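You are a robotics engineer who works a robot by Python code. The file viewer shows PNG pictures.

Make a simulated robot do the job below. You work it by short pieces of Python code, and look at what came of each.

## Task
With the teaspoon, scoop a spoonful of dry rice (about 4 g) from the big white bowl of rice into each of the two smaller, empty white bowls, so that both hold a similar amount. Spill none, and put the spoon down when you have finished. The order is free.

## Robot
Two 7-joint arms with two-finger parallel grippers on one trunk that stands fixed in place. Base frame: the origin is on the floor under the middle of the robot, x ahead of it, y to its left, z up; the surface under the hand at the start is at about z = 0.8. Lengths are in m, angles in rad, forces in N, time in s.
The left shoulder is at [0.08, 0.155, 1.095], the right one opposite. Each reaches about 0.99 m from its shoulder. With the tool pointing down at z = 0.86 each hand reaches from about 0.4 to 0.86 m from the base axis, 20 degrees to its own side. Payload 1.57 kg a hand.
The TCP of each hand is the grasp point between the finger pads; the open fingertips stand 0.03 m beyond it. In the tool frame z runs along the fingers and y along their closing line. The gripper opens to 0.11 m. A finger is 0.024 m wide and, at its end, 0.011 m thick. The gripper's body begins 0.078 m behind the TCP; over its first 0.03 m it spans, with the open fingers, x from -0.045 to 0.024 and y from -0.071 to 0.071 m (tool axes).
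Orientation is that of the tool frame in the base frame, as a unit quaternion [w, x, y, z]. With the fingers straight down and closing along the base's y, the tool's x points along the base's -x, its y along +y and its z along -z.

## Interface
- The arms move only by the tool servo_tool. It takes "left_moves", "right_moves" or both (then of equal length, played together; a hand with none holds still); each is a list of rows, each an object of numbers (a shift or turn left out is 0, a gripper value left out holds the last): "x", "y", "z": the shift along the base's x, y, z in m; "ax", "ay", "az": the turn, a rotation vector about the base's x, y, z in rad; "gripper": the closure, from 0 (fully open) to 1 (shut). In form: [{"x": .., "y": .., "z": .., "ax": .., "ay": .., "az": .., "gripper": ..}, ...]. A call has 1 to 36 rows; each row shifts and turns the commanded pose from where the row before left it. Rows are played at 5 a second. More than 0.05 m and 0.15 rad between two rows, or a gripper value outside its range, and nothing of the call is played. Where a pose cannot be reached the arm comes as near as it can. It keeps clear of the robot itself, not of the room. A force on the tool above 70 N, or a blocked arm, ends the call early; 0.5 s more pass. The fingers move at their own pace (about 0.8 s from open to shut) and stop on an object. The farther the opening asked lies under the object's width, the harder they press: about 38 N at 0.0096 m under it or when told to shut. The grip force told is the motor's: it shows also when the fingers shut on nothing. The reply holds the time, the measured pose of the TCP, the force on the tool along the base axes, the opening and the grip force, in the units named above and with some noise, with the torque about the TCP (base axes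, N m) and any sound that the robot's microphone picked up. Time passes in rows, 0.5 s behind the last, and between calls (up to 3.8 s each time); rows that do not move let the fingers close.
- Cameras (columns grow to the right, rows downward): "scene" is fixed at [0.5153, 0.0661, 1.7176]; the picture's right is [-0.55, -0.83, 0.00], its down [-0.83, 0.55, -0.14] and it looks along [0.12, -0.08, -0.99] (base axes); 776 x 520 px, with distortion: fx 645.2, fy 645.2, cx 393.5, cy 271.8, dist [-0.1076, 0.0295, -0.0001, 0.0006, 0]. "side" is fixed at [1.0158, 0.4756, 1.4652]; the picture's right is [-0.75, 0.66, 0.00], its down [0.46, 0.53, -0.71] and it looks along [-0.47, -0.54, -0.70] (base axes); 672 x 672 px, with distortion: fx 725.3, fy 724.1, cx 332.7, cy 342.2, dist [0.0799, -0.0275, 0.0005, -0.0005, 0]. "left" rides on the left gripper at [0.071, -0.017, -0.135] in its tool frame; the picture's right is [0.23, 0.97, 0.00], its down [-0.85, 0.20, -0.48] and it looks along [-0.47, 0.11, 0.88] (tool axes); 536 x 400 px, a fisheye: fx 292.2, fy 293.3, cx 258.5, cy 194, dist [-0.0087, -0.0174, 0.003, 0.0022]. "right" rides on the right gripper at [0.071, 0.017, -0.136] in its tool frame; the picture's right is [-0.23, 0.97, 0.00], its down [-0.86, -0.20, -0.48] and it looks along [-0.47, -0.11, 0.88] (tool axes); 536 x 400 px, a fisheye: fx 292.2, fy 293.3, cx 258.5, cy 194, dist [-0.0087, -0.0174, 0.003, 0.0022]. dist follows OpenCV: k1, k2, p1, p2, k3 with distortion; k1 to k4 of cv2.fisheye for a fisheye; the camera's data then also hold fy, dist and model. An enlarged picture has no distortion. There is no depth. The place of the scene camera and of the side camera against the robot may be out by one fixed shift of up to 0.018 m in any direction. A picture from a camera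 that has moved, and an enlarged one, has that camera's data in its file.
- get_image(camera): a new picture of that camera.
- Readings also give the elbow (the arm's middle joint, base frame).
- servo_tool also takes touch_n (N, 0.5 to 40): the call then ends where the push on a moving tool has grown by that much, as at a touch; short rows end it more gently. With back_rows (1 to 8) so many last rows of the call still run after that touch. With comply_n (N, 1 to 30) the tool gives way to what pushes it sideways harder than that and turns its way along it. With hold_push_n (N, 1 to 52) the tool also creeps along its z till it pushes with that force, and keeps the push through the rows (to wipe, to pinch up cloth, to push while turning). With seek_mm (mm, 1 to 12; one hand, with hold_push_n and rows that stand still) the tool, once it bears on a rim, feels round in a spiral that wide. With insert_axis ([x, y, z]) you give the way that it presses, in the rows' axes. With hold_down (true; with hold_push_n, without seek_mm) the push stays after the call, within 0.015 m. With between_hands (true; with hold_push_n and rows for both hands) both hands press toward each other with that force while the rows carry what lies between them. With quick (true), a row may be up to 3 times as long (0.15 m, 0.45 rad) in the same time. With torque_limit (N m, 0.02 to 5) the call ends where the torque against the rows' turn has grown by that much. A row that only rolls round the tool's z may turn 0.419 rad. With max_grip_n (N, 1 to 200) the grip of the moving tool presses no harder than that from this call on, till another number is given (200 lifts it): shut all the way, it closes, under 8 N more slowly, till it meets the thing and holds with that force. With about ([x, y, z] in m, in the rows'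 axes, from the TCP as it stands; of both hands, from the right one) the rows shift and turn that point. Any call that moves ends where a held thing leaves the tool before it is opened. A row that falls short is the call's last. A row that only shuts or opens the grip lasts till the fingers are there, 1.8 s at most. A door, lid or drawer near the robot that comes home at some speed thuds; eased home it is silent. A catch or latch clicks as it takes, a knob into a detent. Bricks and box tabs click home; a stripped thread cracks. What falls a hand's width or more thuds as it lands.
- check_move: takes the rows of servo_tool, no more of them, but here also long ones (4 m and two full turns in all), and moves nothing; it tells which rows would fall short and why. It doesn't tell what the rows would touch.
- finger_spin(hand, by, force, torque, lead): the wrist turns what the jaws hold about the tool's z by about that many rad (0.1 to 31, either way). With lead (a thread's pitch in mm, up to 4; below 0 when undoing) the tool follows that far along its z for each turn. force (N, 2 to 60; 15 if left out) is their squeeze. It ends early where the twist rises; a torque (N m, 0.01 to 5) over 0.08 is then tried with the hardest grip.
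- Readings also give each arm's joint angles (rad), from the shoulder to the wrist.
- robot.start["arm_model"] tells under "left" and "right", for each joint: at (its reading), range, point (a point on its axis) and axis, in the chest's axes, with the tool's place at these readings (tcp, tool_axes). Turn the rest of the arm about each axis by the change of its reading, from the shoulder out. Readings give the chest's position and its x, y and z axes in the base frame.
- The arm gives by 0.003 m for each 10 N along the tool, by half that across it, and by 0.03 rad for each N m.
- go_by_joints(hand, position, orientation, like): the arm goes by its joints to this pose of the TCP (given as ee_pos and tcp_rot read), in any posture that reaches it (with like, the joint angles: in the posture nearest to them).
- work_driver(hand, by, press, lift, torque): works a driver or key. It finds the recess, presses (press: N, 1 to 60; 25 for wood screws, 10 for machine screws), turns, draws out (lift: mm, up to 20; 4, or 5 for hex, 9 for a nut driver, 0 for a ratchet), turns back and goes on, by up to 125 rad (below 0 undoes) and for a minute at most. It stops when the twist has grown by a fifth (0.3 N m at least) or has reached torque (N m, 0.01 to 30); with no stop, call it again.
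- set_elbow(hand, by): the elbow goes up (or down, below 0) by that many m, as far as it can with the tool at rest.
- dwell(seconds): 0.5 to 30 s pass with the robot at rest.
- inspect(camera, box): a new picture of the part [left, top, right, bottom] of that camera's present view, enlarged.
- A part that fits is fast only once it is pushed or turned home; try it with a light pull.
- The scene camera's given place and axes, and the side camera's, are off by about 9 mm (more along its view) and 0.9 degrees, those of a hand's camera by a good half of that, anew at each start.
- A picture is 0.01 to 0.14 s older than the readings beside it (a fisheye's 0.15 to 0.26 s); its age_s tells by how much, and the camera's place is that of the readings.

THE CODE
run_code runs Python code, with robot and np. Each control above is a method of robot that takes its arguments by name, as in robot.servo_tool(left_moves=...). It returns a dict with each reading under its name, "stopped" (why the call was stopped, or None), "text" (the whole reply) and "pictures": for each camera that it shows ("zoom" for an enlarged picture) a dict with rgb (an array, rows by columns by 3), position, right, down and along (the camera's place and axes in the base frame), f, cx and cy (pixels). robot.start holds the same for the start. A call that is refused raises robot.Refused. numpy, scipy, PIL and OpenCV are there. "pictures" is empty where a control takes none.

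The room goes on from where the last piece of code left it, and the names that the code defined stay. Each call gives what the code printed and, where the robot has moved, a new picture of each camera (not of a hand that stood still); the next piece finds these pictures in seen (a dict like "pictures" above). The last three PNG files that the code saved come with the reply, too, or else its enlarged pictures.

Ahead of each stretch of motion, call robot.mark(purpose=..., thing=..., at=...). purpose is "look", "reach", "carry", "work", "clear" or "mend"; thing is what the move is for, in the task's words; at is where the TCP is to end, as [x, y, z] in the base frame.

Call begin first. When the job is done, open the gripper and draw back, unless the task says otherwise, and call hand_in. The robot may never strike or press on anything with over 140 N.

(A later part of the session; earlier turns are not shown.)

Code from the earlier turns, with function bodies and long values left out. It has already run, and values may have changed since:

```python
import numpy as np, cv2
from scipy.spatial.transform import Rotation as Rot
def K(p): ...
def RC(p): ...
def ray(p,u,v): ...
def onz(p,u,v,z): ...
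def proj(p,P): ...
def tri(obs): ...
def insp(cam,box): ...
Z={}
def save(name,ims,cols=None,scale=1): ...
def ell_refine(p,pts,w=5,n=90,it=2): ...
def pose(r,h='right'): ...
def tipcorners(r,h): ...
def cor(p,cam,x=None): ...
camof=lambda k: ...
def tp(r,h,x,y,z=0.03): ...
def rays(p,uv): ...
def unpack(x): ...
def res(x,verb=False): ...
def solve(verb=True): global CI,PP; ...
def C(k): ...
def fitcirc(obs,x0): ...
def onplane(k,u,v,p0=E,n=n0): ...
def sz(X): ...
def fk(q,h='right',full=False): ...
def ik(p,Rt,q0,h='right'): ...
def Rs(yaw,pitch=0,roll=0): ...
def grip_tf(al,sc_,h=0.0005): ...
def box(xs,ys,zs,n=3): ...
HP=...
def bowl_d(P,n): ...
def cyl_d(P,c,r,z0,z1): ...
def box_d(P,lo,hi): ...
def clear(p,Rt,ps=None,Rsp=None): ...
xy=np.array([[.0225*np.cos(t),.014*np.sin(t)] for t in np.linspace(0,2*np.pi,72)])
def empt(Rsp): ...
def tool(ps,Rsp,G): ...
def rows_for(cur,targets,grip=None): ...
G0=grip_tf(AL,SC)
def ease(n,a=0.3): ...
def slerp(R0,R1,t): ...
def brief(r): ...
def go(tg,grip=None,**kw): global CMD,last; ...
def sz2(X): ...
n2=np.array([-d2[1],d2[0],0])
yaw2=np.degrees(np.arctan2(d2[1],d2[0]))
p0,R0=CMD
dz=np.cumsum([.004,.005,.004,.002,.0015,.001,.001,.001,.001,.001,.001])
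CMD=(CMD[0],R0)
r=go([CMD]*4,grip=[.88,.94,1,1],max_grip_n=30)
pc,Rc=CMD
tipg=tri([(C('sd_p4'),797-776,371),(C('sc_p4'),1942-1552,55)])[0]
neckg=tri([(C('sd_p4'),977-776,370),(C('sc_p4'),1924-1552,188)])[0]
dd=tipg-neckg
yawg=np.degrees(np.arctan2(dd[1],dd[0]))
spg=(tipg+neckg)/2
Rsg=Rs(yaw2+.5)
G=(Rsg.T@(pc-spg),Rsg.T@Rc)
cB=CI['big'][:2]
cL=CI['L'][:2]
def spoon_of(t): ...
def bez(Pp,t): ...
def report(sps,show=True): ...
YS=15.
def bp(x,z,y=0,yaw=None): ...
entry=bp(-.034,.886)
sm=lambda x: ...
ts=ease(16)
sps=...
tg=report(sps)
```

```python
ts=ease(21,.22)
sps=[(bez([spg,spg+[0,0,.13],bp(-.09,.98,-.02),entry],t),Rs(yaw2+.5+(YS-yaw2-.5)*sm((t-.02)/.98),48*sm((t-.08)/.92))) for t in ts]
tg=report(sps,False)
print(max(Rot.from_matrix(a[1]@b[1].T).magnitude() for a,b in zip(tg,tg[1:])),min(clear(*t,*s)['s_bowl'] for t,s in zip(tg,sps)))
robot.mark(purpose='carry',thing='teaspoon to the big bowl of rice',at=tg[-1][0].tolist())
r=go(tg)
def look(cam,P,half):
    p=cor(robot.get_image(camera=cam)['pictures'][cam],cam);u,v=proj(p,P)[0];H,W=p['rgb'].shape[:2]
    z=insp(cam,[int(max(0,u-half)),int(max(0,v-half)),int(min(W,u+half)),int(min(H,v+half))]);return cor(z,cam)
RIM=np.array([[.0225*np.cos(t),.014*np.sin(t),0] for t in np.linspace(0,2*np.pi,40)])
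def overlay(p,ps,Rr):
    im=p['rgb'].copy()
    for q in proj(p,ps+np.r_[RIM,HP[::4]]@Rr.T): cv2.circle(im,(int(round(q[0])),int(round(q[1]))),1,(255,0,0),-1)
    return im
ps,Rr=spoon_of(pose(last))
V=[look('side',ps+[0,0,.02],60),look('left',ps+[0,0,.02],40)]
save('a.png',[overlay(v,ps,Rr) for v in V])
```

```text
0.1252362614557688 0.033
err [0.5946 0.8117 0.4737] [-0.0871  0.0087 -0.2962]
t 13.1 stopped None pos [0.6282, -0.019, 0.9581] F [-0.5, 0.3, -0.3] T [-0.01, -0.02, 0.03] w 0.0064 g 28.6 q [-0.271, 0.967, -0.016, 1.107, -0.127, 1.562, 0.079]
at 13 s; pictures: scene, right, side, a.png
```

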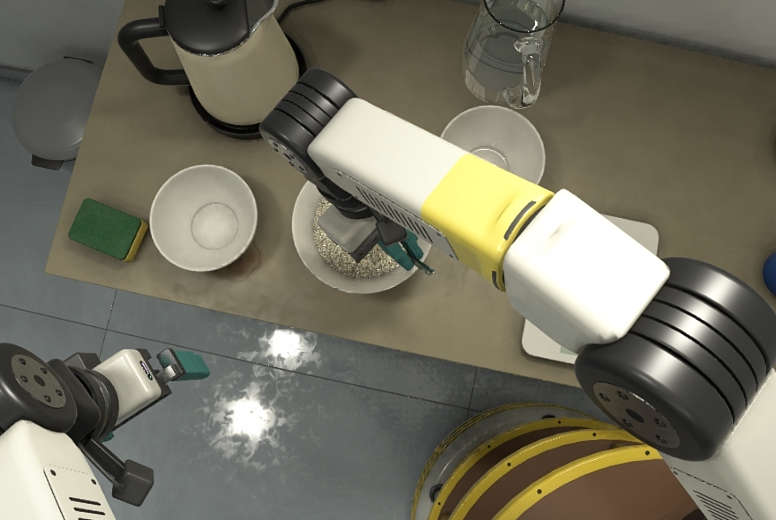

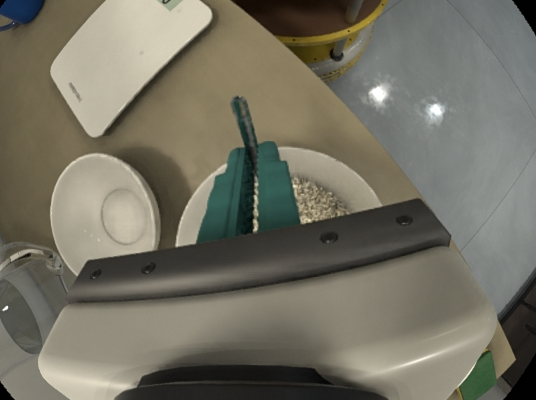

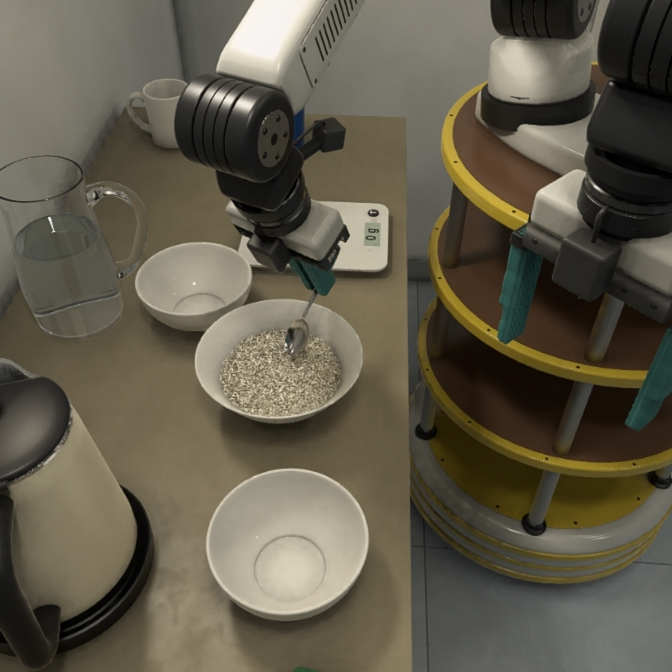

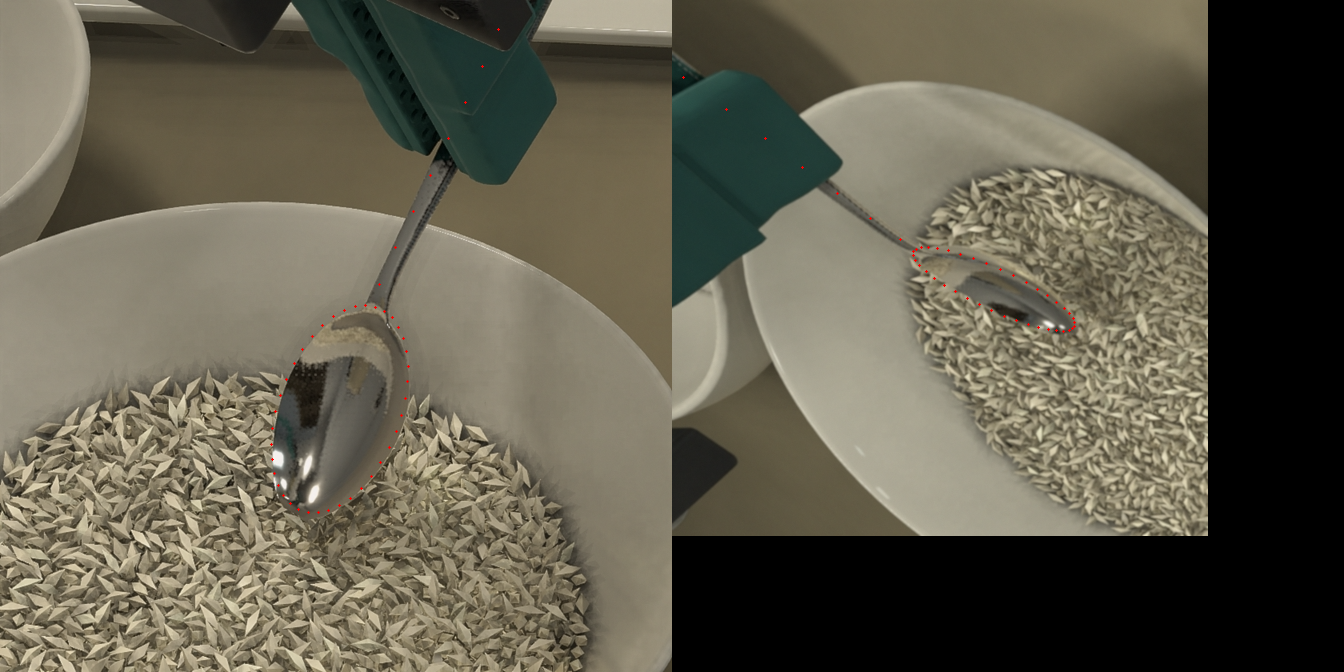

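```python
from scipy.interpolate import CubicSpline,PchipInterpolator
KP=np.array([[-.034,.886,48],[-.018,.864,48],[-.002,.850,44],[.013,.8455,36],[.023,.848,28.5],[.028,.857,21],[.028,.870,13.5],[.026,.885,6],[.022,.903,0]])
def arc(KP):
    s=np.r_[0,np.cumsum(np.linalg.norm(np.diff(KP*[1,1,.0006],axis=0),axis=1))];return s,CubicSpline(s,KP,bc_type='natural')
sK,cs=arc(KP)
def scoop_sps(a,b,n,y=0,acc=.2,yaw=None):
    out=[]
    for t in ease(n,acc):
        x,z,pt=cs(a+(b-a)*t);out.append((bp(x,z,y,yaw),Rs(YS if yaw is None else yaw,pt)))
    return out
tg_all=report(scoop_sps(0,sK[-1],28))
sps=scoop_sps(0,sK[4],16)
tg=report(sps,False)
robot.mark(purpose='work',thing='scoop rice from the big bowl',at=tg[-1][0].tolist())
r=go(tg,touch_n=5)
ps,Rr=spoon_of(pose(last))
V=[look('side',ps+[0,0,.02],60),look('left',ps+[0,0,.02],40)]
save('a.png',[overlay(v,ps,Rr) for v in V])
```

```text
[ 0.6621 -0.0108  0.8855] tilt 48 d 0.001 a 0.000 {'g_bowl': 0.044, 's_bowl': 0.034, 'obst': 0.147, 'left': 0.149} [-0.27  0.99 -0.02  1.08 -0.13  1.58  0.07] 
[ 0.663  -0.0105  0.8842] tilt 48 d 0.002 a 0.001 {'g_bowl': 0.043, 's_bowl': 0.034, 'obst': 0.145, 'left': 0.149} [-0.27  0.99 -0.02  1.07 -0.13  1.58  0.07] 
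[ 0.6645 -0.0102  0.8819] tilt 48 d 0.003 a 0.002 {'g_bowl': 0.042, 's_bowl': 0.034, 'obst': 0.143, 'left': 0.149} [-0.27  1.   -0.02  1.06 -0.13  1.58  0.07] 
[ 0.6665 -0.0096  0.8788] tilt 48 d 0.004 a 0.002 {'g_bowl': 0.041, 's_bowl': 0.033, 'obst': 0.139, 'left': 0.149} [-0.27  1.01 -0.02  1.04 -0.13  1.59  0.07] 
[ 0.6692 -0.0089  0.8748] tilt 48 d 0.005 a 0.001 {'g_bowl': 0.038, 's_bowl': 0.033, 'obst': 0.134, 'left': 0.149} [-0.27  1.03 -0.02  1.03 -0.13  1.59  0.07] 
[ 0.6726 -0.008   0.8701] tilt 48 d 0.006 a 0.000 {'g_bowl': 0.035, 's_bowl': 0.033, 'obst': 0.129, 'left': 0.149} [-0.26  1.04 -0.02  1.01 -0.13  1.6   0.06] 
[ 0.6762 -0.007   0.8653] tilt 48 d 0.006 a 0.004 {'g_bowl': 0.032, 's_bowl': 0.032, 'obst': 0.125, 'left': 0.149} [-0.26  1.06 -0.02  0.99 -0.13  1.59  0.06] 
[ 0.6801 -0.006   0.8607] tilt 48 d 0.006 a 0.008 {'g_bowl': 0.029, 's_bowl': 0.032, 'obst': 0.122, 'left': 0.149} [-0.26  1.07 -0.02  0.98 -0.13  1.59  0.06] 
[ 0.6843 -0.0048  0.8564] tilt 47 d 0.006 a 0.015 {'g_bowl': 0.027, 's_bowl': 0.03, 'obst': 0.12, 'left': 0.149} [-0.26  1.07 -0.02  0.98 -0.13  1.57  0.06] 
[ 0.6888 -0.0036  0.8526] tilt 45 d 0.006 a 0.023 {'g_bowl': 0.027, 's_bowl': 0.027, 'obst': 0.12, 'left': 0.149} [-0.26  1.07 -0.02  1.   -0.13  1.53  0.06] 
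[ 0.6937 -0.0023  0.8495] tilt 44 d 0.005 a 0.033 {'g_bowl': 0.026, 's_bowl': 0.024, 'obst': 0.123, 'left': 0.149} [-0.26  1.05 -0.02  1.03 -0.14  1.48  0.07] 
[ 0.6989 -0.0009  0.8471] tilt 41 d 0.005 a 0.045 {'g_bowl': 0.026, 's_bowl': 0.022, 'obst': 0.128, 'left': 0.149} [-0.26  1.03 -0.02  1.08 -0.14  1.41  0.07] 
[0.7044 0.0005 0.8458] tilt 38 d 0.004 a 0.055 {'g_bowl': 0.025, 's_bowl': 0.017, 'obst': 0.136, 'left': 0.149} [-0.26  1.   -0.02  1.15 -0.14  1.32  0.08] 
[0.71   0.0021 0.8456] tilt 34 d 0.004 a 0.065 {'g_bowl': 0.025, 's_bowl': 0.013, 'obst': 0.146, 'left': 0.149} [-0.26  0.96 -0.02  1.23 -0.15  1.21  0.08] 
[0.7153 0.0035 0.847 ] tilt 30 d 0.003 a 0.071 {'g_bowl': 0.025, 's_bowl': 0.01, 'obst': 0.157, 'left': 0.149} [-0.27  0.92 -0.02  1.31 -0.16  1.1   0.09] 
[0.7192 0.0045 0.8505] tilt 26 d 0.001 a 0.073 {'g_bowl': 0.026, 's_bowl': 0.009, 'obst': 0.17, 'left': 0.15} [-0.27  0.87 -0.02  1.4  -0.17  0.99  0.1 ] 
[0.7214 0.0051 0.8558] tilt 22 d 0.002 a 0.070 {'g_bowl': 0.027, 's_bowl': 0.007, 'obst': 0.183, 'left': 0.153} [-0.27  0.83 -0.03  1.48 -0.18  0.87  0.12] 
[0.7222 0.0053 0.8614] tilt 18 d 0.003 a 0.063 {'g_bowl': 0.027, 's_bowl': 0.005, 'obst': 0.185, 'left': 0.155} [-0.28  0.79 -0.04  1.56 -0.19  0.78  0.13] 
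[0.722  0.0053 0.8672] tilt 15 d 0.003 a 0.056 {'g_bowl': 0.027, 's_bowl': 0.003, 'obst': 0.185, 'left': 0.158} [-0.28  0.76 -0.04  1.63 -0.2   0.69  0.14] 
[0.7214 0.0051 0.8729] tilt 12 d 0.003 a 0.054 {'g_bowl': 0.027, 's_bowl': 0.002, 'obst': 0.185, 'left': 0.16} [-0.29  0.73 -0.05  1.69 -0.21  0.6   0.15] 
[0.7207 0.0049 0.8787] tilt 9 d 0.003 a 0.052 {'g_bowl': 0.028, 's_bowl': 0.001, 'obst': 0.185, 'left': 0.162} [-0.3   0.7  -0.07  1.75 -0.22  0.52  0.17] 
[0.7199 0.0047 0.8845] tilt 6 d 0.003 a 0.047 {'g_bowl': 0.028, 's_bowl': 0.0, 'obst': 0.184, 'left': 0.164} [-0.31  0.68 -0.08  1.8  -0.24  0.44  0.18] 
[0.7188 0.0044 0.8901] tilt 4 d 0.003 a 0.038 {'g_bowl': 0.029, 's_bowl': 0.002, 'obst': 0.185, 'left': 0.165} [-0.33  0.66 -0.1   1.84 -0.25  0.38  0.2 ] 
[0.7179 0.0042 0.8947] tilt 2 d 0.003 a 0.027 {'g_bowl': 0.03, 's_bowl': 0.003, 'obst': 0.185, 'left': 0.166} [-0.34  0.64 -0.11  1.87 -0.25  0.34  0.21] 
[0.717  0.0039 0.8983] tilt 1 d 0.003 a 0.019 {'g_bowl': 0.031, 's_bowl': 0.004, 'obst': 0.185, 'left': 0.167} [-0.34  0.63 -0.12  1.89 -0.26  0.31  0.21] 
[0.7164 0.0038 0.9009] tilt 1 d 0.002 a 0.013 {'g_bowl': 0.032, 's_bowl': 0.005, 'obst': 0.185, 'left': 0.167} [-0.35  0.62 -0.12  1.9  -0.26  0.29  0.22] 
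[0.7161 0.0037 0.9025] tilt 0 d 0.001 a 0.008 {'g_bowl': 0.032, 's_bowl': 0.006, 'obst': 0.185, 'left': 0.167} [-0.35  0.62 -0.13  1.91 -0.26  0.28  0.22] 
[0.7159 0.0036 0.903 ] tilt 0 d 0.000 a 0.003 {'g_bowl': 0.032, 's_bowl': 0.006, 'obst': 0.185, 'left': 0.167} [-0.35  0.62 -0.13  1.92 -0.27  0.28  0.22] 
err [ 0.271   0.3219 -1.1063] [0.0018 0.2375 0.0693]
t 17.0 stopped None pos [0.6618, -0.0104, 0.9026] F [0.5, 0.5, -0.5] T [-0.01, 0.06, 0.03] w 0.0065 g 29.4 q [-0.271, 0.894, -0.023, 1.354, -0.164, 1.056, 0.101]
at 18 s; pictures: scene, right, side, a.png
```

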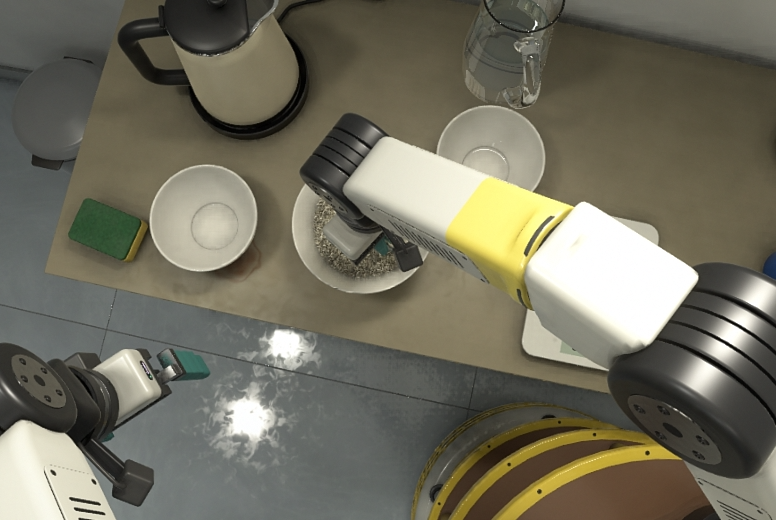

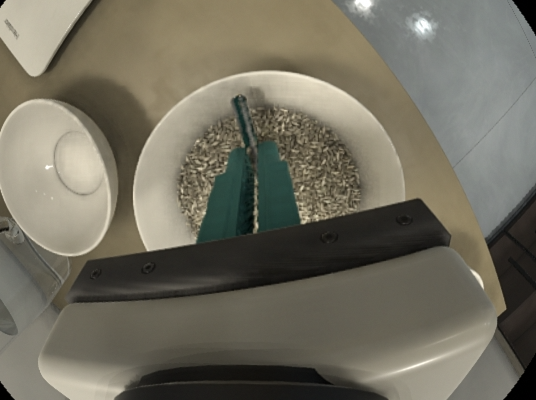

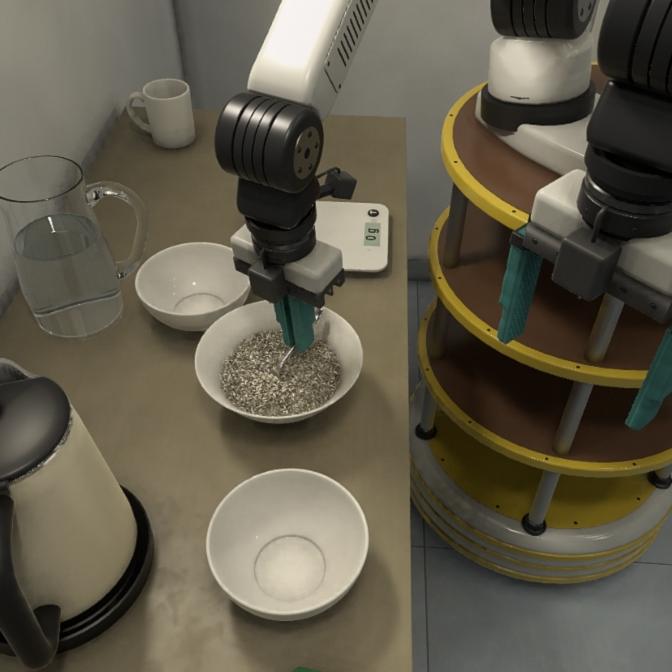

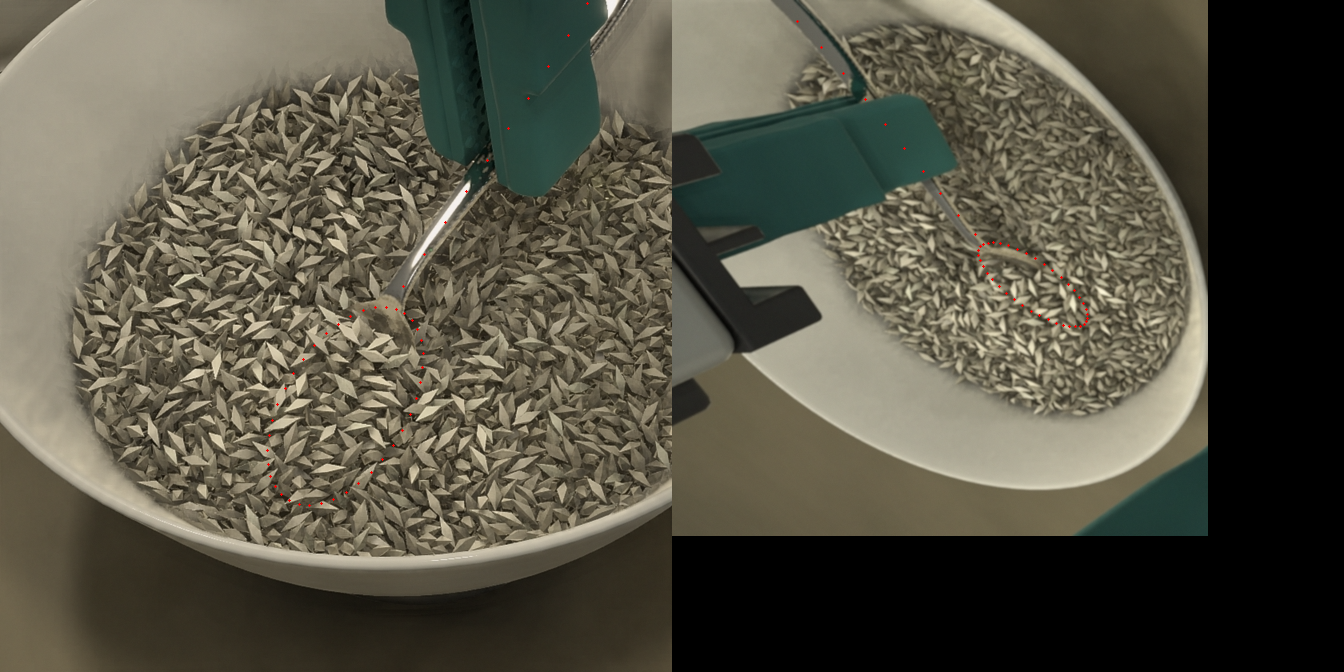

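```python
KP=np.array([[-.034,.886,48],[-.018,.864,48],[-.002,.850,44],[.013,.8455,36],[.023,.848,28.5],[.031,.856,21],[.037,.868,14],[.040,.883,7],[.038,.897,2],[.033,.908,0]])
sK,cs=arc(KP)
sps=scoop_sps(sK[4],sK[-1],16,acc=.25)
tg=report(sps)
assert min(clear(*t,*s)['s_bowl'] for t,s in zip(tg,sps))>=.007
robot.mark(purpose='work',thing='lift the spoonful out of the rice',at=tg[-1][0].tolist())
r=go(tg)
ps,Rr=spoon_of(pose(last))
V=[look('side',ps,56),look('scene',ps,44),look('left',ps,34)]
V1=V;ps1,Rr1=ps,Rr
save('a1.png',V)
```

```text
[0.7174 0.004  0.8483] tilt 28 d 0.000 a 0.008 {'g_bowl': 0.026, 's_bowl': 0.009, 'obst': 0.163, 'left': 0.15} [-0.27  0.9  -0.02  1.35 -0.16  1.05  0.1 ] 
[0.719  0.0045 0.8495] tilt 27 d 0.000 a 0.025 {'g_bowl': 0.026, 's_bowl': 0.009, 'obst': 0.167, 'left': 0.15} [-0.27  0.88 -0.02  1.38 -0.17  1.01  0.1 ] 
[0.7214 0.0051 0.8517] tilt 24 d 0.000 a 0.039 {'g_bowl': 0.027, 's_bowl': 0.009, 'obst': 0.173, 'left': 0.151} [-0.27  0.86 -0.03  1.42 -0.17  0.95  0.11] 
[0.7243 0.0059 0.8554] tilt 21 d 0.001 a 0.052 {'g_bowl': 0.028, 's_bowl': 0.008, 'obst': 0.182, 'left': 0.152} [-0.27  0.83 -0.03  1.48 -0.18  0.87  0.12] 
[0.727  0.0066 0.8601] tilt 18 d 0.001 a 0.053 {'g_bowl': 0.03, 's_bowl': 0.008, 'obst': 0.185, 'left': 0.154} [-0.28  0.81 -0.03  1.53 -0.19  0.79  0.13] 
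[0.7293 0.0072 0.865 ] tilt 16 d 0.002 a 0.049 {'g_bowl': 0.032, 's_bowl': 0.009, 'obst': 0.185, 'left': 0.155} [-0.28  0.78 -0.04  1.58 -0.2   0.71  0.14] 
[0.7311 0.0077 0.8702] tilt 13 d 0.002 a 0.046 {'g_bowl': 0.034, 's_bowl': 0.01, 'obst': 0.185, 'left': 0.157} [-0.29  0.76 -0.05  1.63 -0.2   0.65  0.15] 
[0.7325 0.0081 0.8756] tilt 10 d 0.002 a 0.045 {'g_bowl': 0.036, 's_bowl': 0.01, 'obst': 0.185, 'left': 0.158} [-0.29  0.74 -0.06  1.67 -0.21  0.58  0.16] 
[0.7332 0.0083 0.8811] tilt 8 d 0.002 a 0.043 {'g_bowl': 0.038, 's_bowl': 0.011, 'obst': 0.185, 'left': 0.159} [-0.3   0.71 -0.07  1.72 -0.22  0.51  0.17] 
[0.7333 0.0083 0.8866] tilt 6 d 0.003 a 0.041 {'g_bowl': 0.04, 's_bowl': 0.012, 'obst': 0.185, 'left': 0.161} [-0.31  0.69 -0.08  1.76 -0.23  0.45  0.18] 
[0.7326 0.0081 0.8922] tilt 3 d 0.003 a 0.036 {'g_bowl': 0.041, 's_bowl': 0.012, 'obst': 0.185, 'left': 0.162} [-0.32  0.68 -0.09  1.8  -0.24  0.4   0.19] 
[0.7312 0.0077 0.8977] tilt 2 d 0.004 a 0.028 {'g_bowl': 0.042, 's_bowl': 0.012, 'obst': 0.185, 'left': 0.163} [-0.33  0.66 -0.1   1.83 -0.25  0.35  0.2 ] 
[0.7293 0.0072 0.9023] tilt 1 d 0.004 a 0.017 {'g_bowl': 0.043, 's_bowl': 0.012, 'obst': 0.185, 'left': 0.163} [-0.34  0.64 -0.11  1.85 -0.25  0.33  0.21] 
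[0.7278 0.0068 0.9055] tilt 0 d 0.003 a 0.009 {'g_bowl': 0.043, 's_bowl': 0.013, 'obst': 0.185, 'left': 0.164} [-0.34  0.63 -0.12  1.86 -0.26  0.32  0.21] 
[0.7269 0.0066 0.9074] tilt 0 d 0.002 a 0.005 {'g_bowl': 0.043, 's_bowl': 0.013, 'obst': 0.185, 'left': 0.164} [-0.35  0.63 -0.12  1.87 -0.26  0.31  0.21] 
[0.7266 0.0065 0.908 ] tilt 0 d 0.001 a 0.002 {'g_bowl': 0.043, 's_bowl': 0.013, 'obst': 0.185, 'left': 0.164} [-0.35  0.63 -0.12  1.87 -0.26  0.31  0.21] 
err [-0.1162 -0.1827 -0.6316] [-0.1921  0.3529  0.1075]
t 21.1 stopped None pos [0.6521, -0.0134, 0.929] F [-0.1, -0.5, -0.3] T [0.04, -0.02, -0.02] w 0.0064 g 29.1 q [-0.353, 0.62, -0.122, 1.878, -0.258, 0.316, 0.213]
at 21 s; pictures: scene, right, side
```

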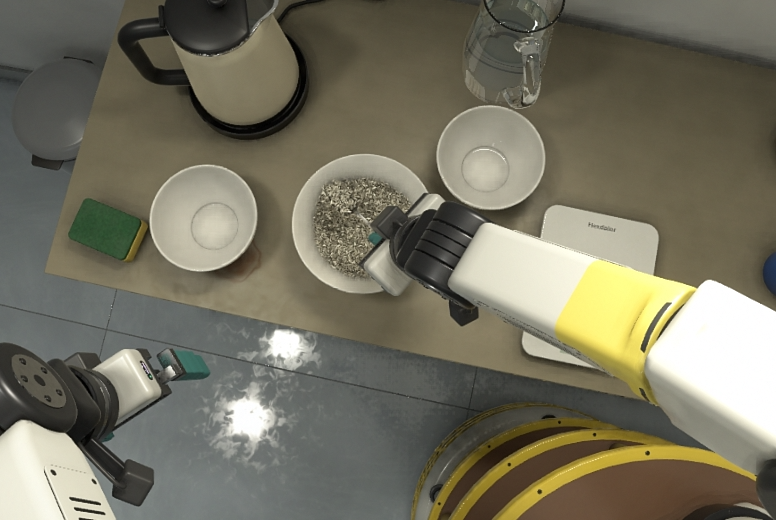

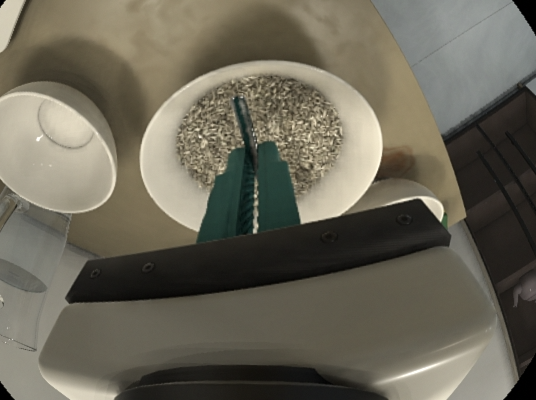

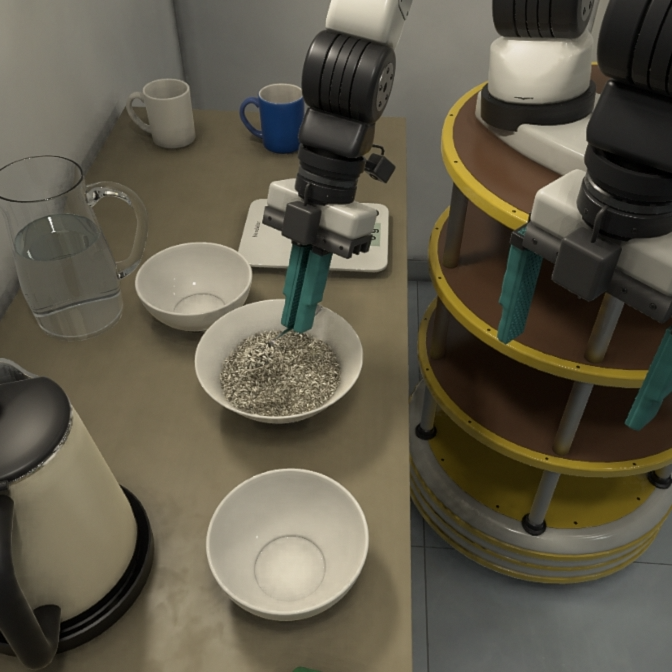

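```python
def crop(p,P,half,scale=2,ov=None):
    u,v=proj(p,P)[0];im=p['rgb'] if ov is None else overlay(p,*ov)
    M=np.array([[scale,0,(half-u)*scale],[0,scale,(half-v)*scale]],float)
    return cv2.warpAffine(im,M,(int(2*half*scale),int(2*half*scale)),flags=cv2.INTER_CUBIC)
def views(V,ps,Rr,name):
    ims=[];ims2=[]
    for p in V:
        h=.034*p['f']/((ps-p['position'])@p['along']);s=280/h
        ims.append(crop(p,ps,h,s));ims2.append(crop(p,ps,h,s,(ps,Rr)))
    save(name,ims+ims2,cols=len(V))
views(V1,ps1,Rr1,'v1.png')
```

```text
at 21 s; pictures: v1.png
```

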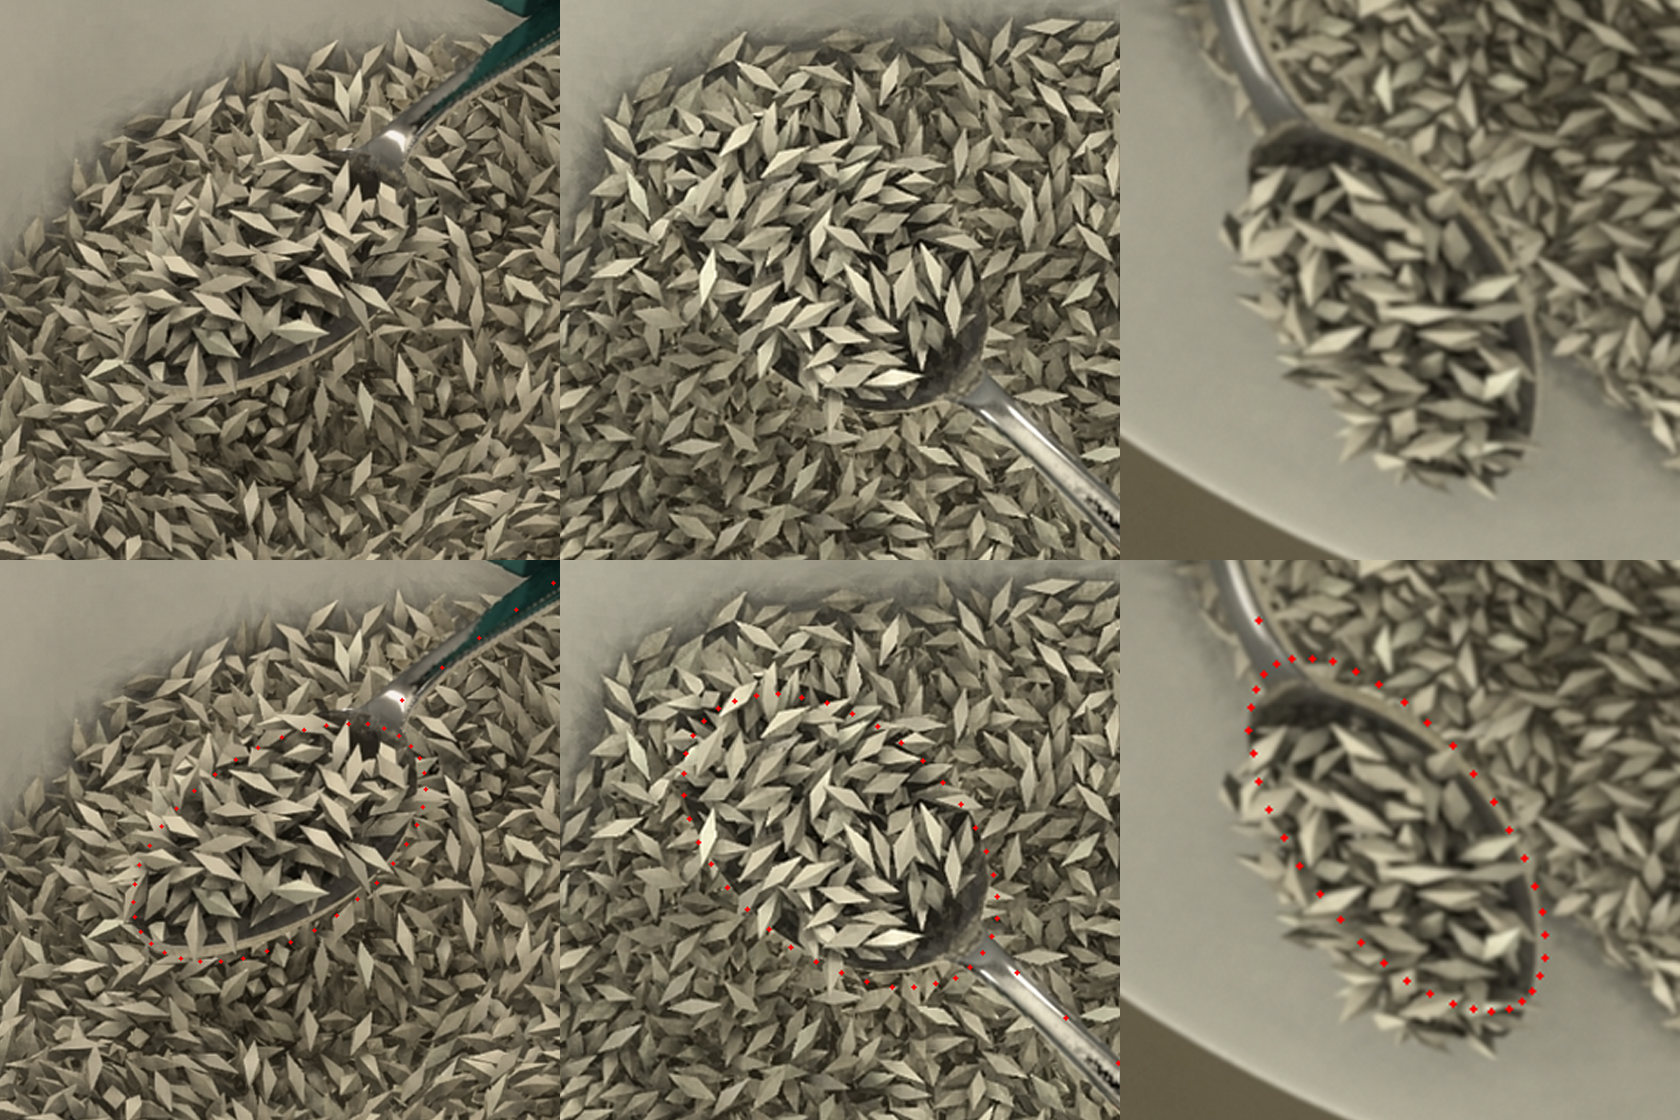

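```python
def empt(Rsp,dep=.009):
    N=np.c_[-2*dep*xy[:,0]/.0225**2,-2*dep*xy[:,1]/.014**2,np.ones(72)];N/=np.linalg.norm(N,axis=1)[:,None]
    return np.degrees(np.arccos((N@Rsp[2]).max()))
def dump_path(c,yaw,Rf,zf,off0=(0,0),off1=(0,0),z0=.893):
    def f(t):
        return np.r_[c+np.array(off0)*(1-t)+np.array(off1)*t,z0+(zf-z0)*sm(t)],slerp(Rs(yaw),Rf,t)
    return f
def evalpath(f,q0,n=12):
    q=q0.copy();tr=np.zeros(7);cl={};reach=0;j6=9
    for t in np.linspace(0,1,n+1):
        ps,Rr=f(t);tl=tool(ps,Rr,G);qn,e=ik(*tl,q)
        if e>1e-3:return None
        if t>0:tr+=np.abs(qn-q)
        q=qn;j6=min(j6,q[5]);reach=max(reach,np.linalg.norm(tl[0]-.243*tl[1][:,2]-[.08,-.155,1.095]))
        for k,v in clear(*tl,ps,Rr).items():cl[k]=min(cl.get(k,9),v)
    return tr,cl,q,reach,j6
qn=np.array(last['right_joint angles'])
out=[]
for yaw in(25,35):
  q0,_=ik(*tool(np.r_[cL,.893],Rs(yaw),G),qn)
  for yf in(-20,-10,0,10,20,30):
    for pit in(50,60,70):
      for rol in(90,100,110,120):
        Rf=Rs(yf,pit,rol)
        if not 42<empt(Rf)<60:continue
        f=dump_path(cL,yaw,Rf,.868,off0=(-.005,0),off1=(-.005,0))
        ev=evalpath(f,q0,8)
        if ev is None:continue
        tr,cl,q,reach,j6=ev
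        out.append((round(np.linalg.norm(tr),2),yaw,yf,pit,rol,round(empt(Rf)),round(np.degrees(Rot.from_matrix(Rf@Rs(yaw).T).magnitude())),cl,q.round(2),round(reach,3),round(j6,2)))
out.sort(key=lambda a:a[0])
for o in [o for o in out if min(o[7].values())>=.008 and o[9]<.725][:25]:print(o)
```

```text
(np.float64(1.46), 25, 10, 50, 90, 46, 107, {'g_bowl': 0.009, 's_bowl': 0.017, 'obst': 0.047, 'left': 0.03}, array([0.19, 1.34, 0.61, 1.  , 0.68, 0.92, 0.43]), np.float64(0.696), np.float64(0.6))
(np.float64(1.48), 35, 10, 50, 90, 46, 112, {'g_bowl': 0.009, 's_bowl': 0.017, 'obst': 0.047, 'left': 0.047}, array([0.2 , 1.35, 0.64, 1.  , 0.65, 0.91, 0.44]), np.float64(0.701), np.float64(0.62))
(np.float64(1.52), 35, 0, 50, 90, 46, 117, {'g_bowl': 0.008, 's_bowl': 0.017, 'obst': 0.069, 'left': 0.047}, array([0.29, 1.3 , 0.75, 1.25, 0.74, 0.59, 0.33]), np.float64(0.675), np.float64(0.59))
(np.float64(1.54), 25, 0, 50, 90, 46, 112, {'g_bowl': 0.008, 's_bowl': 0.017, 'obst': 0.069, 'left': 0.03}, array([0.28, 1.3 , 0.74, 1.25, 0.76, 0.6 , 0.32]), np.float64(0.669), np.float64(0.6))
(np.float64(1.54), 25, 0, 60, 90, 48, 117, {'g_bowl': 0.017, 's_bowl': 0.017, 'obst': 0.053, 'left': 0.03}, array([0.19, 1.27, 0.6 , 1.13, 0.78, 0.74, 0.58]), np.float64(0.687), np.float64(0.6))
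(np.float64(1.58), 25, 10, 60, 90, 48, 112, {'g_bowl': 0.017, 's_bowl': 0.017, 'obst': 0.027, 'left': 0.03}, array([0.11, 1.36, 0.52, 0.83, 0.67, 1.06, 0.68]), np.float64(0.717), np.float64(0.6))
(np.float64(1.58), 35, 0, 60, 90, 48, 123, {'g_bowl': 0.017, 's_bowl': 0.017, 'obst': 0.052, 'left': 0.047}, array([0.2 , 1.27, 0.63, 1.13, 0.74, 0.73, 0.59]), np.float64(0.691), np.float64(0.62))
(np.float64(1.61), 25, 10, 60, 100, 53, 120, {'g_bowl': 0.012, 's_bowl': 0.017, 'obst': 0.047, 'left': 0.03}, array([0.22, 1.32, 0.63, 1.08, 0.79, 0.82, 0.54]), np.float64(0.694), np.float64(0.6))
(np.float64(1.65), 35, 10, 60, 100, 53, 125, {'g_bowl': 0.012, 's_bowl': 0.017, 'obst': 0.046, 'left': 0.047}, array([0.23, 1.33, 0.66, 1.08, 0.76, 0.81, 0.56]), np.float64(0.7), np.float64(0.62))
(np.float64(1.66), 35, 10, 60, 90, 48, 117, {'g_bowl': 0.016, 's_bowl': 0.017, 'obst': 0.026, 'left': 0.047}, array([0.12, 1.37, 0.55, 0.83, 0.63, 1.05, 0.7 ]), np.float64(0.721), np.float64(0.62))
(np.float64(1.67), 25, 0, 70, 90, 50, 123, {'g_bowl': 0.017, 's_bowl': 0.017, 'obst': 0.033, 'left': 0.03}, array([0.11, 1.28, 0.49, 0.97, 0.76, 0.89, 0.84]), np.float64(0.709), np.float64(0.6))
(np.float64(1.68), 25, -10, 70, 90, 50, 129, {'g_bowl': 0.017, 's_bowl': 0.017, 'obst': 0.056, 'left': 0.03}, array([0.18, 1.22, 0.6 , 1.22, 0.88, 0.59, 0.73]), np.float64(0.684), np.float64(0.59))
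(np.float64(1.72), 25, 0, 70, 100, 53, 130, {'g_bowl': 0.016, 's_bowl': 0.017, 'obst': 0.053, 'left': 0.03}, array([0.21, 1.25, 0.63, 1.21, 0.9 , 0.63, 0.68]), np.float64(0.687), np.float64(0.6))
(np.float64(1.73), 25, 10, 70, 100, 53, 125, {'g_bowl': 0.017, 's_bowl': 0.017, 'obst': 0.029, 'left': 0.03}, array([0.13, 1.32, 0.52, 0.94, 0.78, 0.93, 0.82]), np.float64(0.713), np.float64(0.6))
(np.float64(1.73), 35, -10, 70, 90, 50, 135, {'g_bowl': 0.017, 's_bowl': 0.017, 'obst': 0.056, 'left': 0.047}, array([0.19, 1.22, 0.62, 1.22, 0.84, 0.58, 0.74]), np.float64(0.687), np.float64(0.58))
(np.float64(1.76), 25, 10, 70, 110, 57, 132, {'g_bowl': 0.014, 's_bowl': 0.017, 'obst': 0.049, 'left': 0.03}, array([0.24, 1.29, 0.65, 1.18, 0.91, 0.67, 0.65]), np.float64(0.691), np.float64(0.6))
(np.float64(1.76), 35, 0, 70, 90, 50, 129, {'g_bowl': 0.017, 's_bowl': 0.017, 'obst': 0.032, 'left': 0.047}, array([0.12, 1.29, 0.52, 0.97, 0.72, 0.88, 0.86]), np.float64(0.712), np.float64(0.62))
(np.float64(1.77), 35, 0, 70, 100, 53, 137, {'g_bowl': 0.016, 's_bowl': 0.017, 'obst': 0.053, 'left': 0.047}, array([0.23, 1.26, 0.66, 1.21, 0.86, 0.61, 0.7 ]), np.float64(0.691), np.float64(0.61))
(np.float64(1.8), 25, 20, 70, 110, 57, 127, {'g_bowl': 0.017, 's_bowl': 0.017, 'obst': 0.025, 'left': 0.03}, array([0.14, 1.36, 0.54, 0.89, 0.78, 0.99, 0.82]), np.float64(0.719), np.float64(0.6))
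(np.float64(1.81), 25, 20, 70, 120, 60, 134, {'g_bowl': 0.013, 's_bowl': 0.017, 'obst': 0.044, 'left': 0.03}, array([0.25, 1.32, 0.66, 1.15, 0.92, 0.73, 0.65]), np.float64(0.696), np.float64(0.6))
(np.float64(1.82), 35, 10, 70, 100, 53, 130, {'g_bowl': 0.017, 's_bowl': 0.017, 'obst': 0.028, 'left': 0.047}, array([0.14, 1.33, 0.56, 0.94, 0.73, 0.92, 0.83]), np.float64(0.717), np.float64(0.62))
(np.float64(1.82), 35, 10, 70, 110, 57, 138, {'g_bowl': 0.014, 's_bowl': 0.017, 'obst': 0.048, 'left': 0.047}, array([0.25, 1.3 , 0.68, 1.18, 0.88, 0.66, 0.67]), np.float64(0.696), np.float64(0.62))
(np.float64(1.86), 35, -20, 70, 90, 50, 142, {'g_bowl': 0.017, 's_bowl': 0.017, 'obst': 0.074, 'left': 0.047}, array([0.3 , 1.25, 0.84, 1.4 , 0.94, 0.24, 0.58]), np.float64(0.668), np.float64(0.24))
(np.float64(1.87), 25, -20, 70, 90, 50, 135, {'g_bowl': 0.017, 's_bowl': 0.017, 'obst': 0.074, 'left': 0.03}, array([0.3 , 1.25, 0.83, 1.4 , 0.96, 0.24, 0.57]), np.float64(0.665), np.float64(0.24))
(np.float64(1.87), 35, 20, 70, 120, 60, 140, {'g_bowl': 0.013, 's_bowl': 0.017, 'obst': 0.042, 'left': 0.047}, array([0.26, 1.33, 0.69, 1.15, 0.89, 0.72, 0.67]), np.float64(0.702), np.float64(0.62))
at 21 s; pictures: none, as the robot has not moved
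```

```python
def boxd(xs,ys,zs,h=.006):
    g=[np.linspace(a,b,int(np.ceil((b-a)/h))+1) for a,b in(xs,ys,zs)]
    P=np.array(np.meshgrid(*g,indexing='ij')).reshape(3,-1).T
    m=np.zeros(len(P),bool)
    for i,(a,b) in enumerate((xs,ys,zs)):m|=np.isclose(P[:,i],a)|np.isclose(P[:,i],b)
    return P[m]
GP=np.r_[boxd((-.012,.012),(-.015,.015),(0,.03)),boxd((-.014,.014),(-.024,.024),(-.078,.008)),boxd((-.045,.024),(-.071,.071),(-.108,-.078),.008),boxd((-.045,.035),(-.071,.071),(-.17,-.108),.012),boxd((.05,.095),(-.005,.04),(-.17,-.125),.015),boxd((-.05,.05),(-.055,.055),(-.29,-.17),.02)]
YL=28.
RfL=Rs(-5,65,92)
def dumpf(c,yaw,Rf,zs,off0,off1,bump=8):
    def f(t):
        Rr=slerp(Rs(yaw),Rf,t);Ry=Rs(yaw)[:,1]
        Rr=Rot.from_rotvec(Ry*np.radians(bump)*np.sin(np.pi*min(1,t/.7))**1).as_matrix()@Rr
        return np.r_[c+np.array(off0)*(1-t)+np.array(off1)*t,float(PchipInterpolator(np.linspace(0,1,len(zs)),zs)(t))],Rr
    return f
fL=dumpf(cL,YL,RfL,[.893,.878,.870,.869,.870],(-.010,.006),(-.004,.004))
q=ik(*tool(*fL(0),G),qn)[0]
for t in np.linspace(0,1,11):
    ps,Rr=fL(t);tl=tool(ps,Rr,G);q,e=ik(*tl,q)
    print(round(t,1),ps,'tilt %.0f'%np.degrees(np.arccos(Rr[2,2])),round(empt(Rr)),clear(*tl,ps,Rr),q.round(2),round(np.linalg.norm(tl[0]-.243*tl[1][:,2]-[.08,-.155,1.095]),3))
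ps0,Rr0=spoon_of(CMD);pe=fL(0)[0]
def ease2(n,a=.33):
    t=np.linspace(0,1,2001);v=np.sin(np.minimum(1,np.minimum(t,1-t)/a)*np.pi/2)**2
    s=np.cumsum(v);s/=s[-1];return np.interp(np.arange(1,n+1)/n,t,s)
sps=[(np.r_[ps0[:2]*(1-t)+pe[:2]*t,ps0[2]+(pe[2]-ps0[2])*sm((t-.45)/.55)],Rs(YS+(YL-YS)*t)) for t in ease2(26)]
tg=report(sps)
print(robot.check_move(right_moves=rows_for(CMD,tg+[tool(*fL(t),G) for t in np.linspace(.1,1,10)]))['text'])
```

```text
0.0 [0.8147 0.1816 0.893 ] tilt 0 39 {'g_bowl': 0.017, 's_bowl': 0.017, 'obst': 0.118, 'left': 0.028} [-0.4   0.97  0.04  1.27 -0.26  0.59  0.1 ] 0.642
0.1 [0.8153 0.1814 0.8861] tilt 11 31 {'g_bowl': 0.017, 's_bowl': 0.018, 'obst': 0.11, 'left': 0.034} [-0.34  1.03  0.11  1.11 -0.14  0.79  0.14] 0.671
0.2 [0.8159 0.1812 0.8803] tilt 22 22 {'g_bowl': 0.017, 's_bowl': 0.02, 'obst': 0.106, 'left': 0.036} [-0.3   1.11  0.15  0.95 -0.03  0.96  0.23] 0.694
0.3 [0.8165 0.181  0.8759] tilt 31 12 {'g_bowl': 0.019, 's_bowl': 0.022, 'obst': 0.099, 'left': 0.051} [-0.26  1.17  0.17  0.83  0.07  1.07  0.34] 0.709
0.4 [0.8171 0.1808 0.8721] tilt 40 4 {'g_bowl': 0.02, 's_bowl': 0.025, 'obst': 0.096, 'left': 0.062} [-0.22  1.2   0.21  0.79  0.16  1.09  0.44] 0.713
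0.5 [0.8177 0.1806 0.87  ] tilt 49 5 {'g_bowl': 0.022, 's_bowl': 0.028, 'obst': 0.087, 'left': 0.067} [-0.16  1.19  0.26  0.84  0.26  1.03  0.52] 0.707
0.6 [0.8183 0.1804 0.8694] tilt 58 14 {'g_bowl': 0.026, 's_bowl': 0.033, 'obst': 0.074, 'left': 0.08} [-0.08  1.17  0.33  0.95  0.38  0.92  0.55] 0.694
0.7 [0.8189 0.1802 0.869 ] tilt 68 23 {'g_bowl': 0.026, 's_bowl': 0.038, 'obst': 0.067, 'left': 0.098} [0.01 1.17 0.42 1.06 0.5  0.8  0.53] 0.678
0.8 [0.8195 0.18   0.869 ] tilt 76 32 {'g_bowl': 0.022, 's_bowl': 0.04, 'obst': 0.061, 'left': 0.116} [0.07 1.19 0.48 1.1  0.61 0.75 0.58] 0.672
0.9 [0.8201 0.1798 0.8694] tilt 84 41 {'g_bowl': 0.018, 's_bowl': 0.039, 'obst': 0.059, 'left': 0.128} [0.13 1.21 0.55 1.15 0.72 0.69 0.61] 0.664
1.0 [0.8207 0.1796 0.87  ] tilt 91 50 {'g_bowl': 0.014, 's_bowl': 0.039, 'obst': 0.058, 'left': 0.134} [0.2  1.24 0.64 1.21 0.85 0.61 0.63] 0.653
[0.7266 0.0066 0.908 ] tilt 0 d 0.000 a 0.000 {'g_bowl': 0.043, 's_bowl': 0.013, 'obst': 0.185, 'left': 0.164} [-0.35  0.63 -0.12  1.87 -0.26  0.31  0.21] 
[0.727  0.0074 0.908 ] tilt 0 d 0.001 a 0.001 {'g_bowl': 0.044, 's_bowl': 0.014, 'obst': 0.185, 'left': 0.163} [-0.35  0.63 -0.12  1.87 -0.26  0.31  0.21] 
[0.728  0.0094 0.908 ] tilt 0 d 0.002 a 0.003 {'g_bowl': 0.044, 's_bowl': 0.015, 'obst': 0.187, 'left': 0.162} [-0.35  0.63 -0.12  1.87 -0.26  0.31  0.21] 
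[0.7298 0.013  0.908 ] tilt 0 d 0.004 a 0.005 {'g_bowl': 0.045, 's_bowl': 0.016, 'obst': 0.19, 'left': 0.158} [-0.35  0.64 -0.11  1.86 -0.26  0.32  0.21] 
[0.7325 0.0184 0.908 ] tilt 0 d 0.006 a 0.007 {'g_bowl': 0.046, 's_bowl': 0.019, 'obst': 0.193, 'left': 0.154} [-0.35  0.64 -0.11  1.84 -0.26  0.32  0.21] 
[0.7362 0.0256 0.908 ] tilt 0 d 0.008 a 0.009 {'g_bowl': 0.047, 's_bowl': 0.022, 'obst': 0.199, 'left': 0.147} [-0.36  0.66 -0.1   1.82 -0.26  0.33  0.2 ] 
[0.7405 0.0342 0.908 ] tilt 0 d 0.009 a 0.011 {'g_bowl': 0.046, 's_bowl': 0.025, 'obst': 0.203, 'left': 0.139} [-0.36  0.67 -0.1   1.8  -0.25  0.35  0.2 ] 
[0.7454 0.0439 0.908 ] tilt 0 d 0.010 a 0.012 {'g_bowl': 0.044, 's_bowl': 0.019, 'obst': 0.196, 'left': 0.131} [-0.36  0.68 -0.09  1.77 -0.25  0.36  0.2 ] 
[0.7504 0.0539 0.908 ] tilt 0 d 0.011 a 0.013 {'g_bowl': 0.04, 's_bowl': 0.013, 'obst': 0.188, 'left': 0.122} [-0.37  0.7  -0.08  1.74 -0.25  0.38  0.19] 
[0.7555 0.064  0.908 ] tilt 0 d 0.011 a 0.013 {'g_bowl': 0.035, 's_bowl': 0.011, 'obst': 0.18, 'left': 0.113} [-0.37  0.72 -0.07  1.71 -0.25  0.39  0.19] 
[0.7605 0.074  0.908 ] tilt 0 d 0.011 a 0.013 {'g_bowl': 0.029, 's_bowl': 0.012, 'obst': 0.173, 'left': 0.104} [-0.37  0.73 -0.06  1.68 -0.25  0.41  0.18] 
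[0.7656 0.0841 0.908 ] tilt 0 d 0.011 a 0.013 {'g_bowl': 0.022, 's_bowl': 0.017, 'obst': 0.166, 'left': 0.095} [-0.38  0.75 -0.05  1.64 -0.25  0.43  0.17] 
code19:20: RuntimeWarning: invalid value encountered in arccos
  if show:print(ps,'tilt %.0f'%np.degrees(np.arccos(Rr[2,2])),'d %.3f a %.3f'%(np.linalg.norm(t[0]-prev[0]),Rot.from_matrix(t[1]@prev[1].T).magnitude()),clear(*t,ps,Rr),q.round(2),'' if e<1e-3 else e)
[0.7707 0.0941 0.9076] tilt nan d 0.011 a 0.013 {'g_bowl': 0.015, 's_bowl': 0.021, 'obst': 0.159, 'left': 0.087} [-0.38  0.77 -0.04  1.61 -0.25  0.44  0.17] 
[0.7757 0.1042 0.9065] tilt 0 d 0.011 a 0.013 {'g_bowl': 0.011, 's_bowl': 0.016, 'obst': 0.153, 'left': 0.078} [-0.38  0.79 -0.03  1.58 -0.25  0.46  0.16] 
[0.7808 0.1142 0.9048] tilt 0 d 0.011 a 0.013 {'g_bowl': 0.009, 's_bowl': 0.011, 'obst': 0.147, 'left': 0.07} [-0.38  0.81 -0.02  1.54 -0.25  0.47  0.15] 
[0.7858 0.1243 0.9026] tilt 0 d 0.011 a 0.013 {'g_bowl': 0.007, 's_bowl': 0.006, 'obst': 0.141, 'left': 0.063} [-0.39  0.83 -0.02  1.51 -0.25  0.49  0.15] 
[0.7909 0.1343 0.9003] tilt 0 d 0.011 a 0.013 {'g_bowl': 0.006, 's_bowl': 0.004, 'obst': 0.136, 'left': 0.055} [-0.39  0.86 -0.01  1.47 -0.25  0.5   0.14] 
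[0.7959 0.1443 0.898 ] tilt 0 d 0.011 a 0.013 {'g_bowl': 0.015, 's_bowl': 0.001, 'obst': 0.131, 'left': 0.049} [-0.39  0.88  0.    1.43 -0.25  0.52  0.13] 
[0.8008 0.154  0.896 ] tilt 0 d 0.010 a 0.012 {'g_bowl': 0.023, 's_bowl': 0.009, 'obst': 0.127, 'left': 0.043} [-0.39  0.9   0.01  1.39 -0.25  0.54  0.12] 
[0.8051 0.1626 0.8945] tilt 0 d 0.009 a 0.011 {'g_bowl': 0.025, 's_bowl': 0.017, 'obst': 0.124, 'left': 0.038} [-0.4   0.92  0.02  1.36 -0.25  0.55  0.12] 
[0.8087 0.1698 0.8936] tilt 0 d 0.008 a 0.009 {'g_bowl': 0.022, 's_bowl': 0.02, 'obst': 0.121, 'left': 0.034} [-0.4   0.94  0.02  1.33 -0.25  0.57  0.11] 
[0.8115 0.1752 0.8932] tilt 0 d 0.006 a 0.007 {'g_bowl': 0.019, 's_bowl': 0.019, 'obst': 0.12, 'left': 0.031} [-0.4   0.95  0.03  1.3  -0.25  0.58  0.1 ] 
[0.8133 0.1788 0.893 ] tilt 0 d 0.004 a 0.005 {'g_bowl': 0.018, 's_bowl': 0.018, 'obst': 0.119, 'left': 0.029} [-0.4   0.96  0.03  1.29 -0.25  0.59  0.1 ] 
[0.8142 0.1807 0.893 ] tilt 0 d 0.002 a 0.003 {'g_bowl': 0.017, 's_bowl': 0.018, 'obst': 0.118, 'left': 0.028} [-0.4   0.97  0.03  1.28 -0.25  0.59  0.1 ] 
[0.8146 0.1815 0.893 ] tilt 0 d 0.001 a 0.001 {'g_bowl': 0.017, 's_bowl': 0.017, 'obst': 0.118, 'left': 0.028} [-0.4   0.97  0.03  1.27 -0.25  0.59  0.1 ] 
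[0.8147 0.1816 0.893 ] tilt 0 d 0.000 a 0.000 {'g_bowl': 0.017, 's_bowl': 0.017, 'obst': 0.118, 'left': 0.028} [-0.4   0.97  0.03  1.27 -0.25  0.59  0.1 ] 
every row is in reach
at 21 s; pictures: scene, side
```

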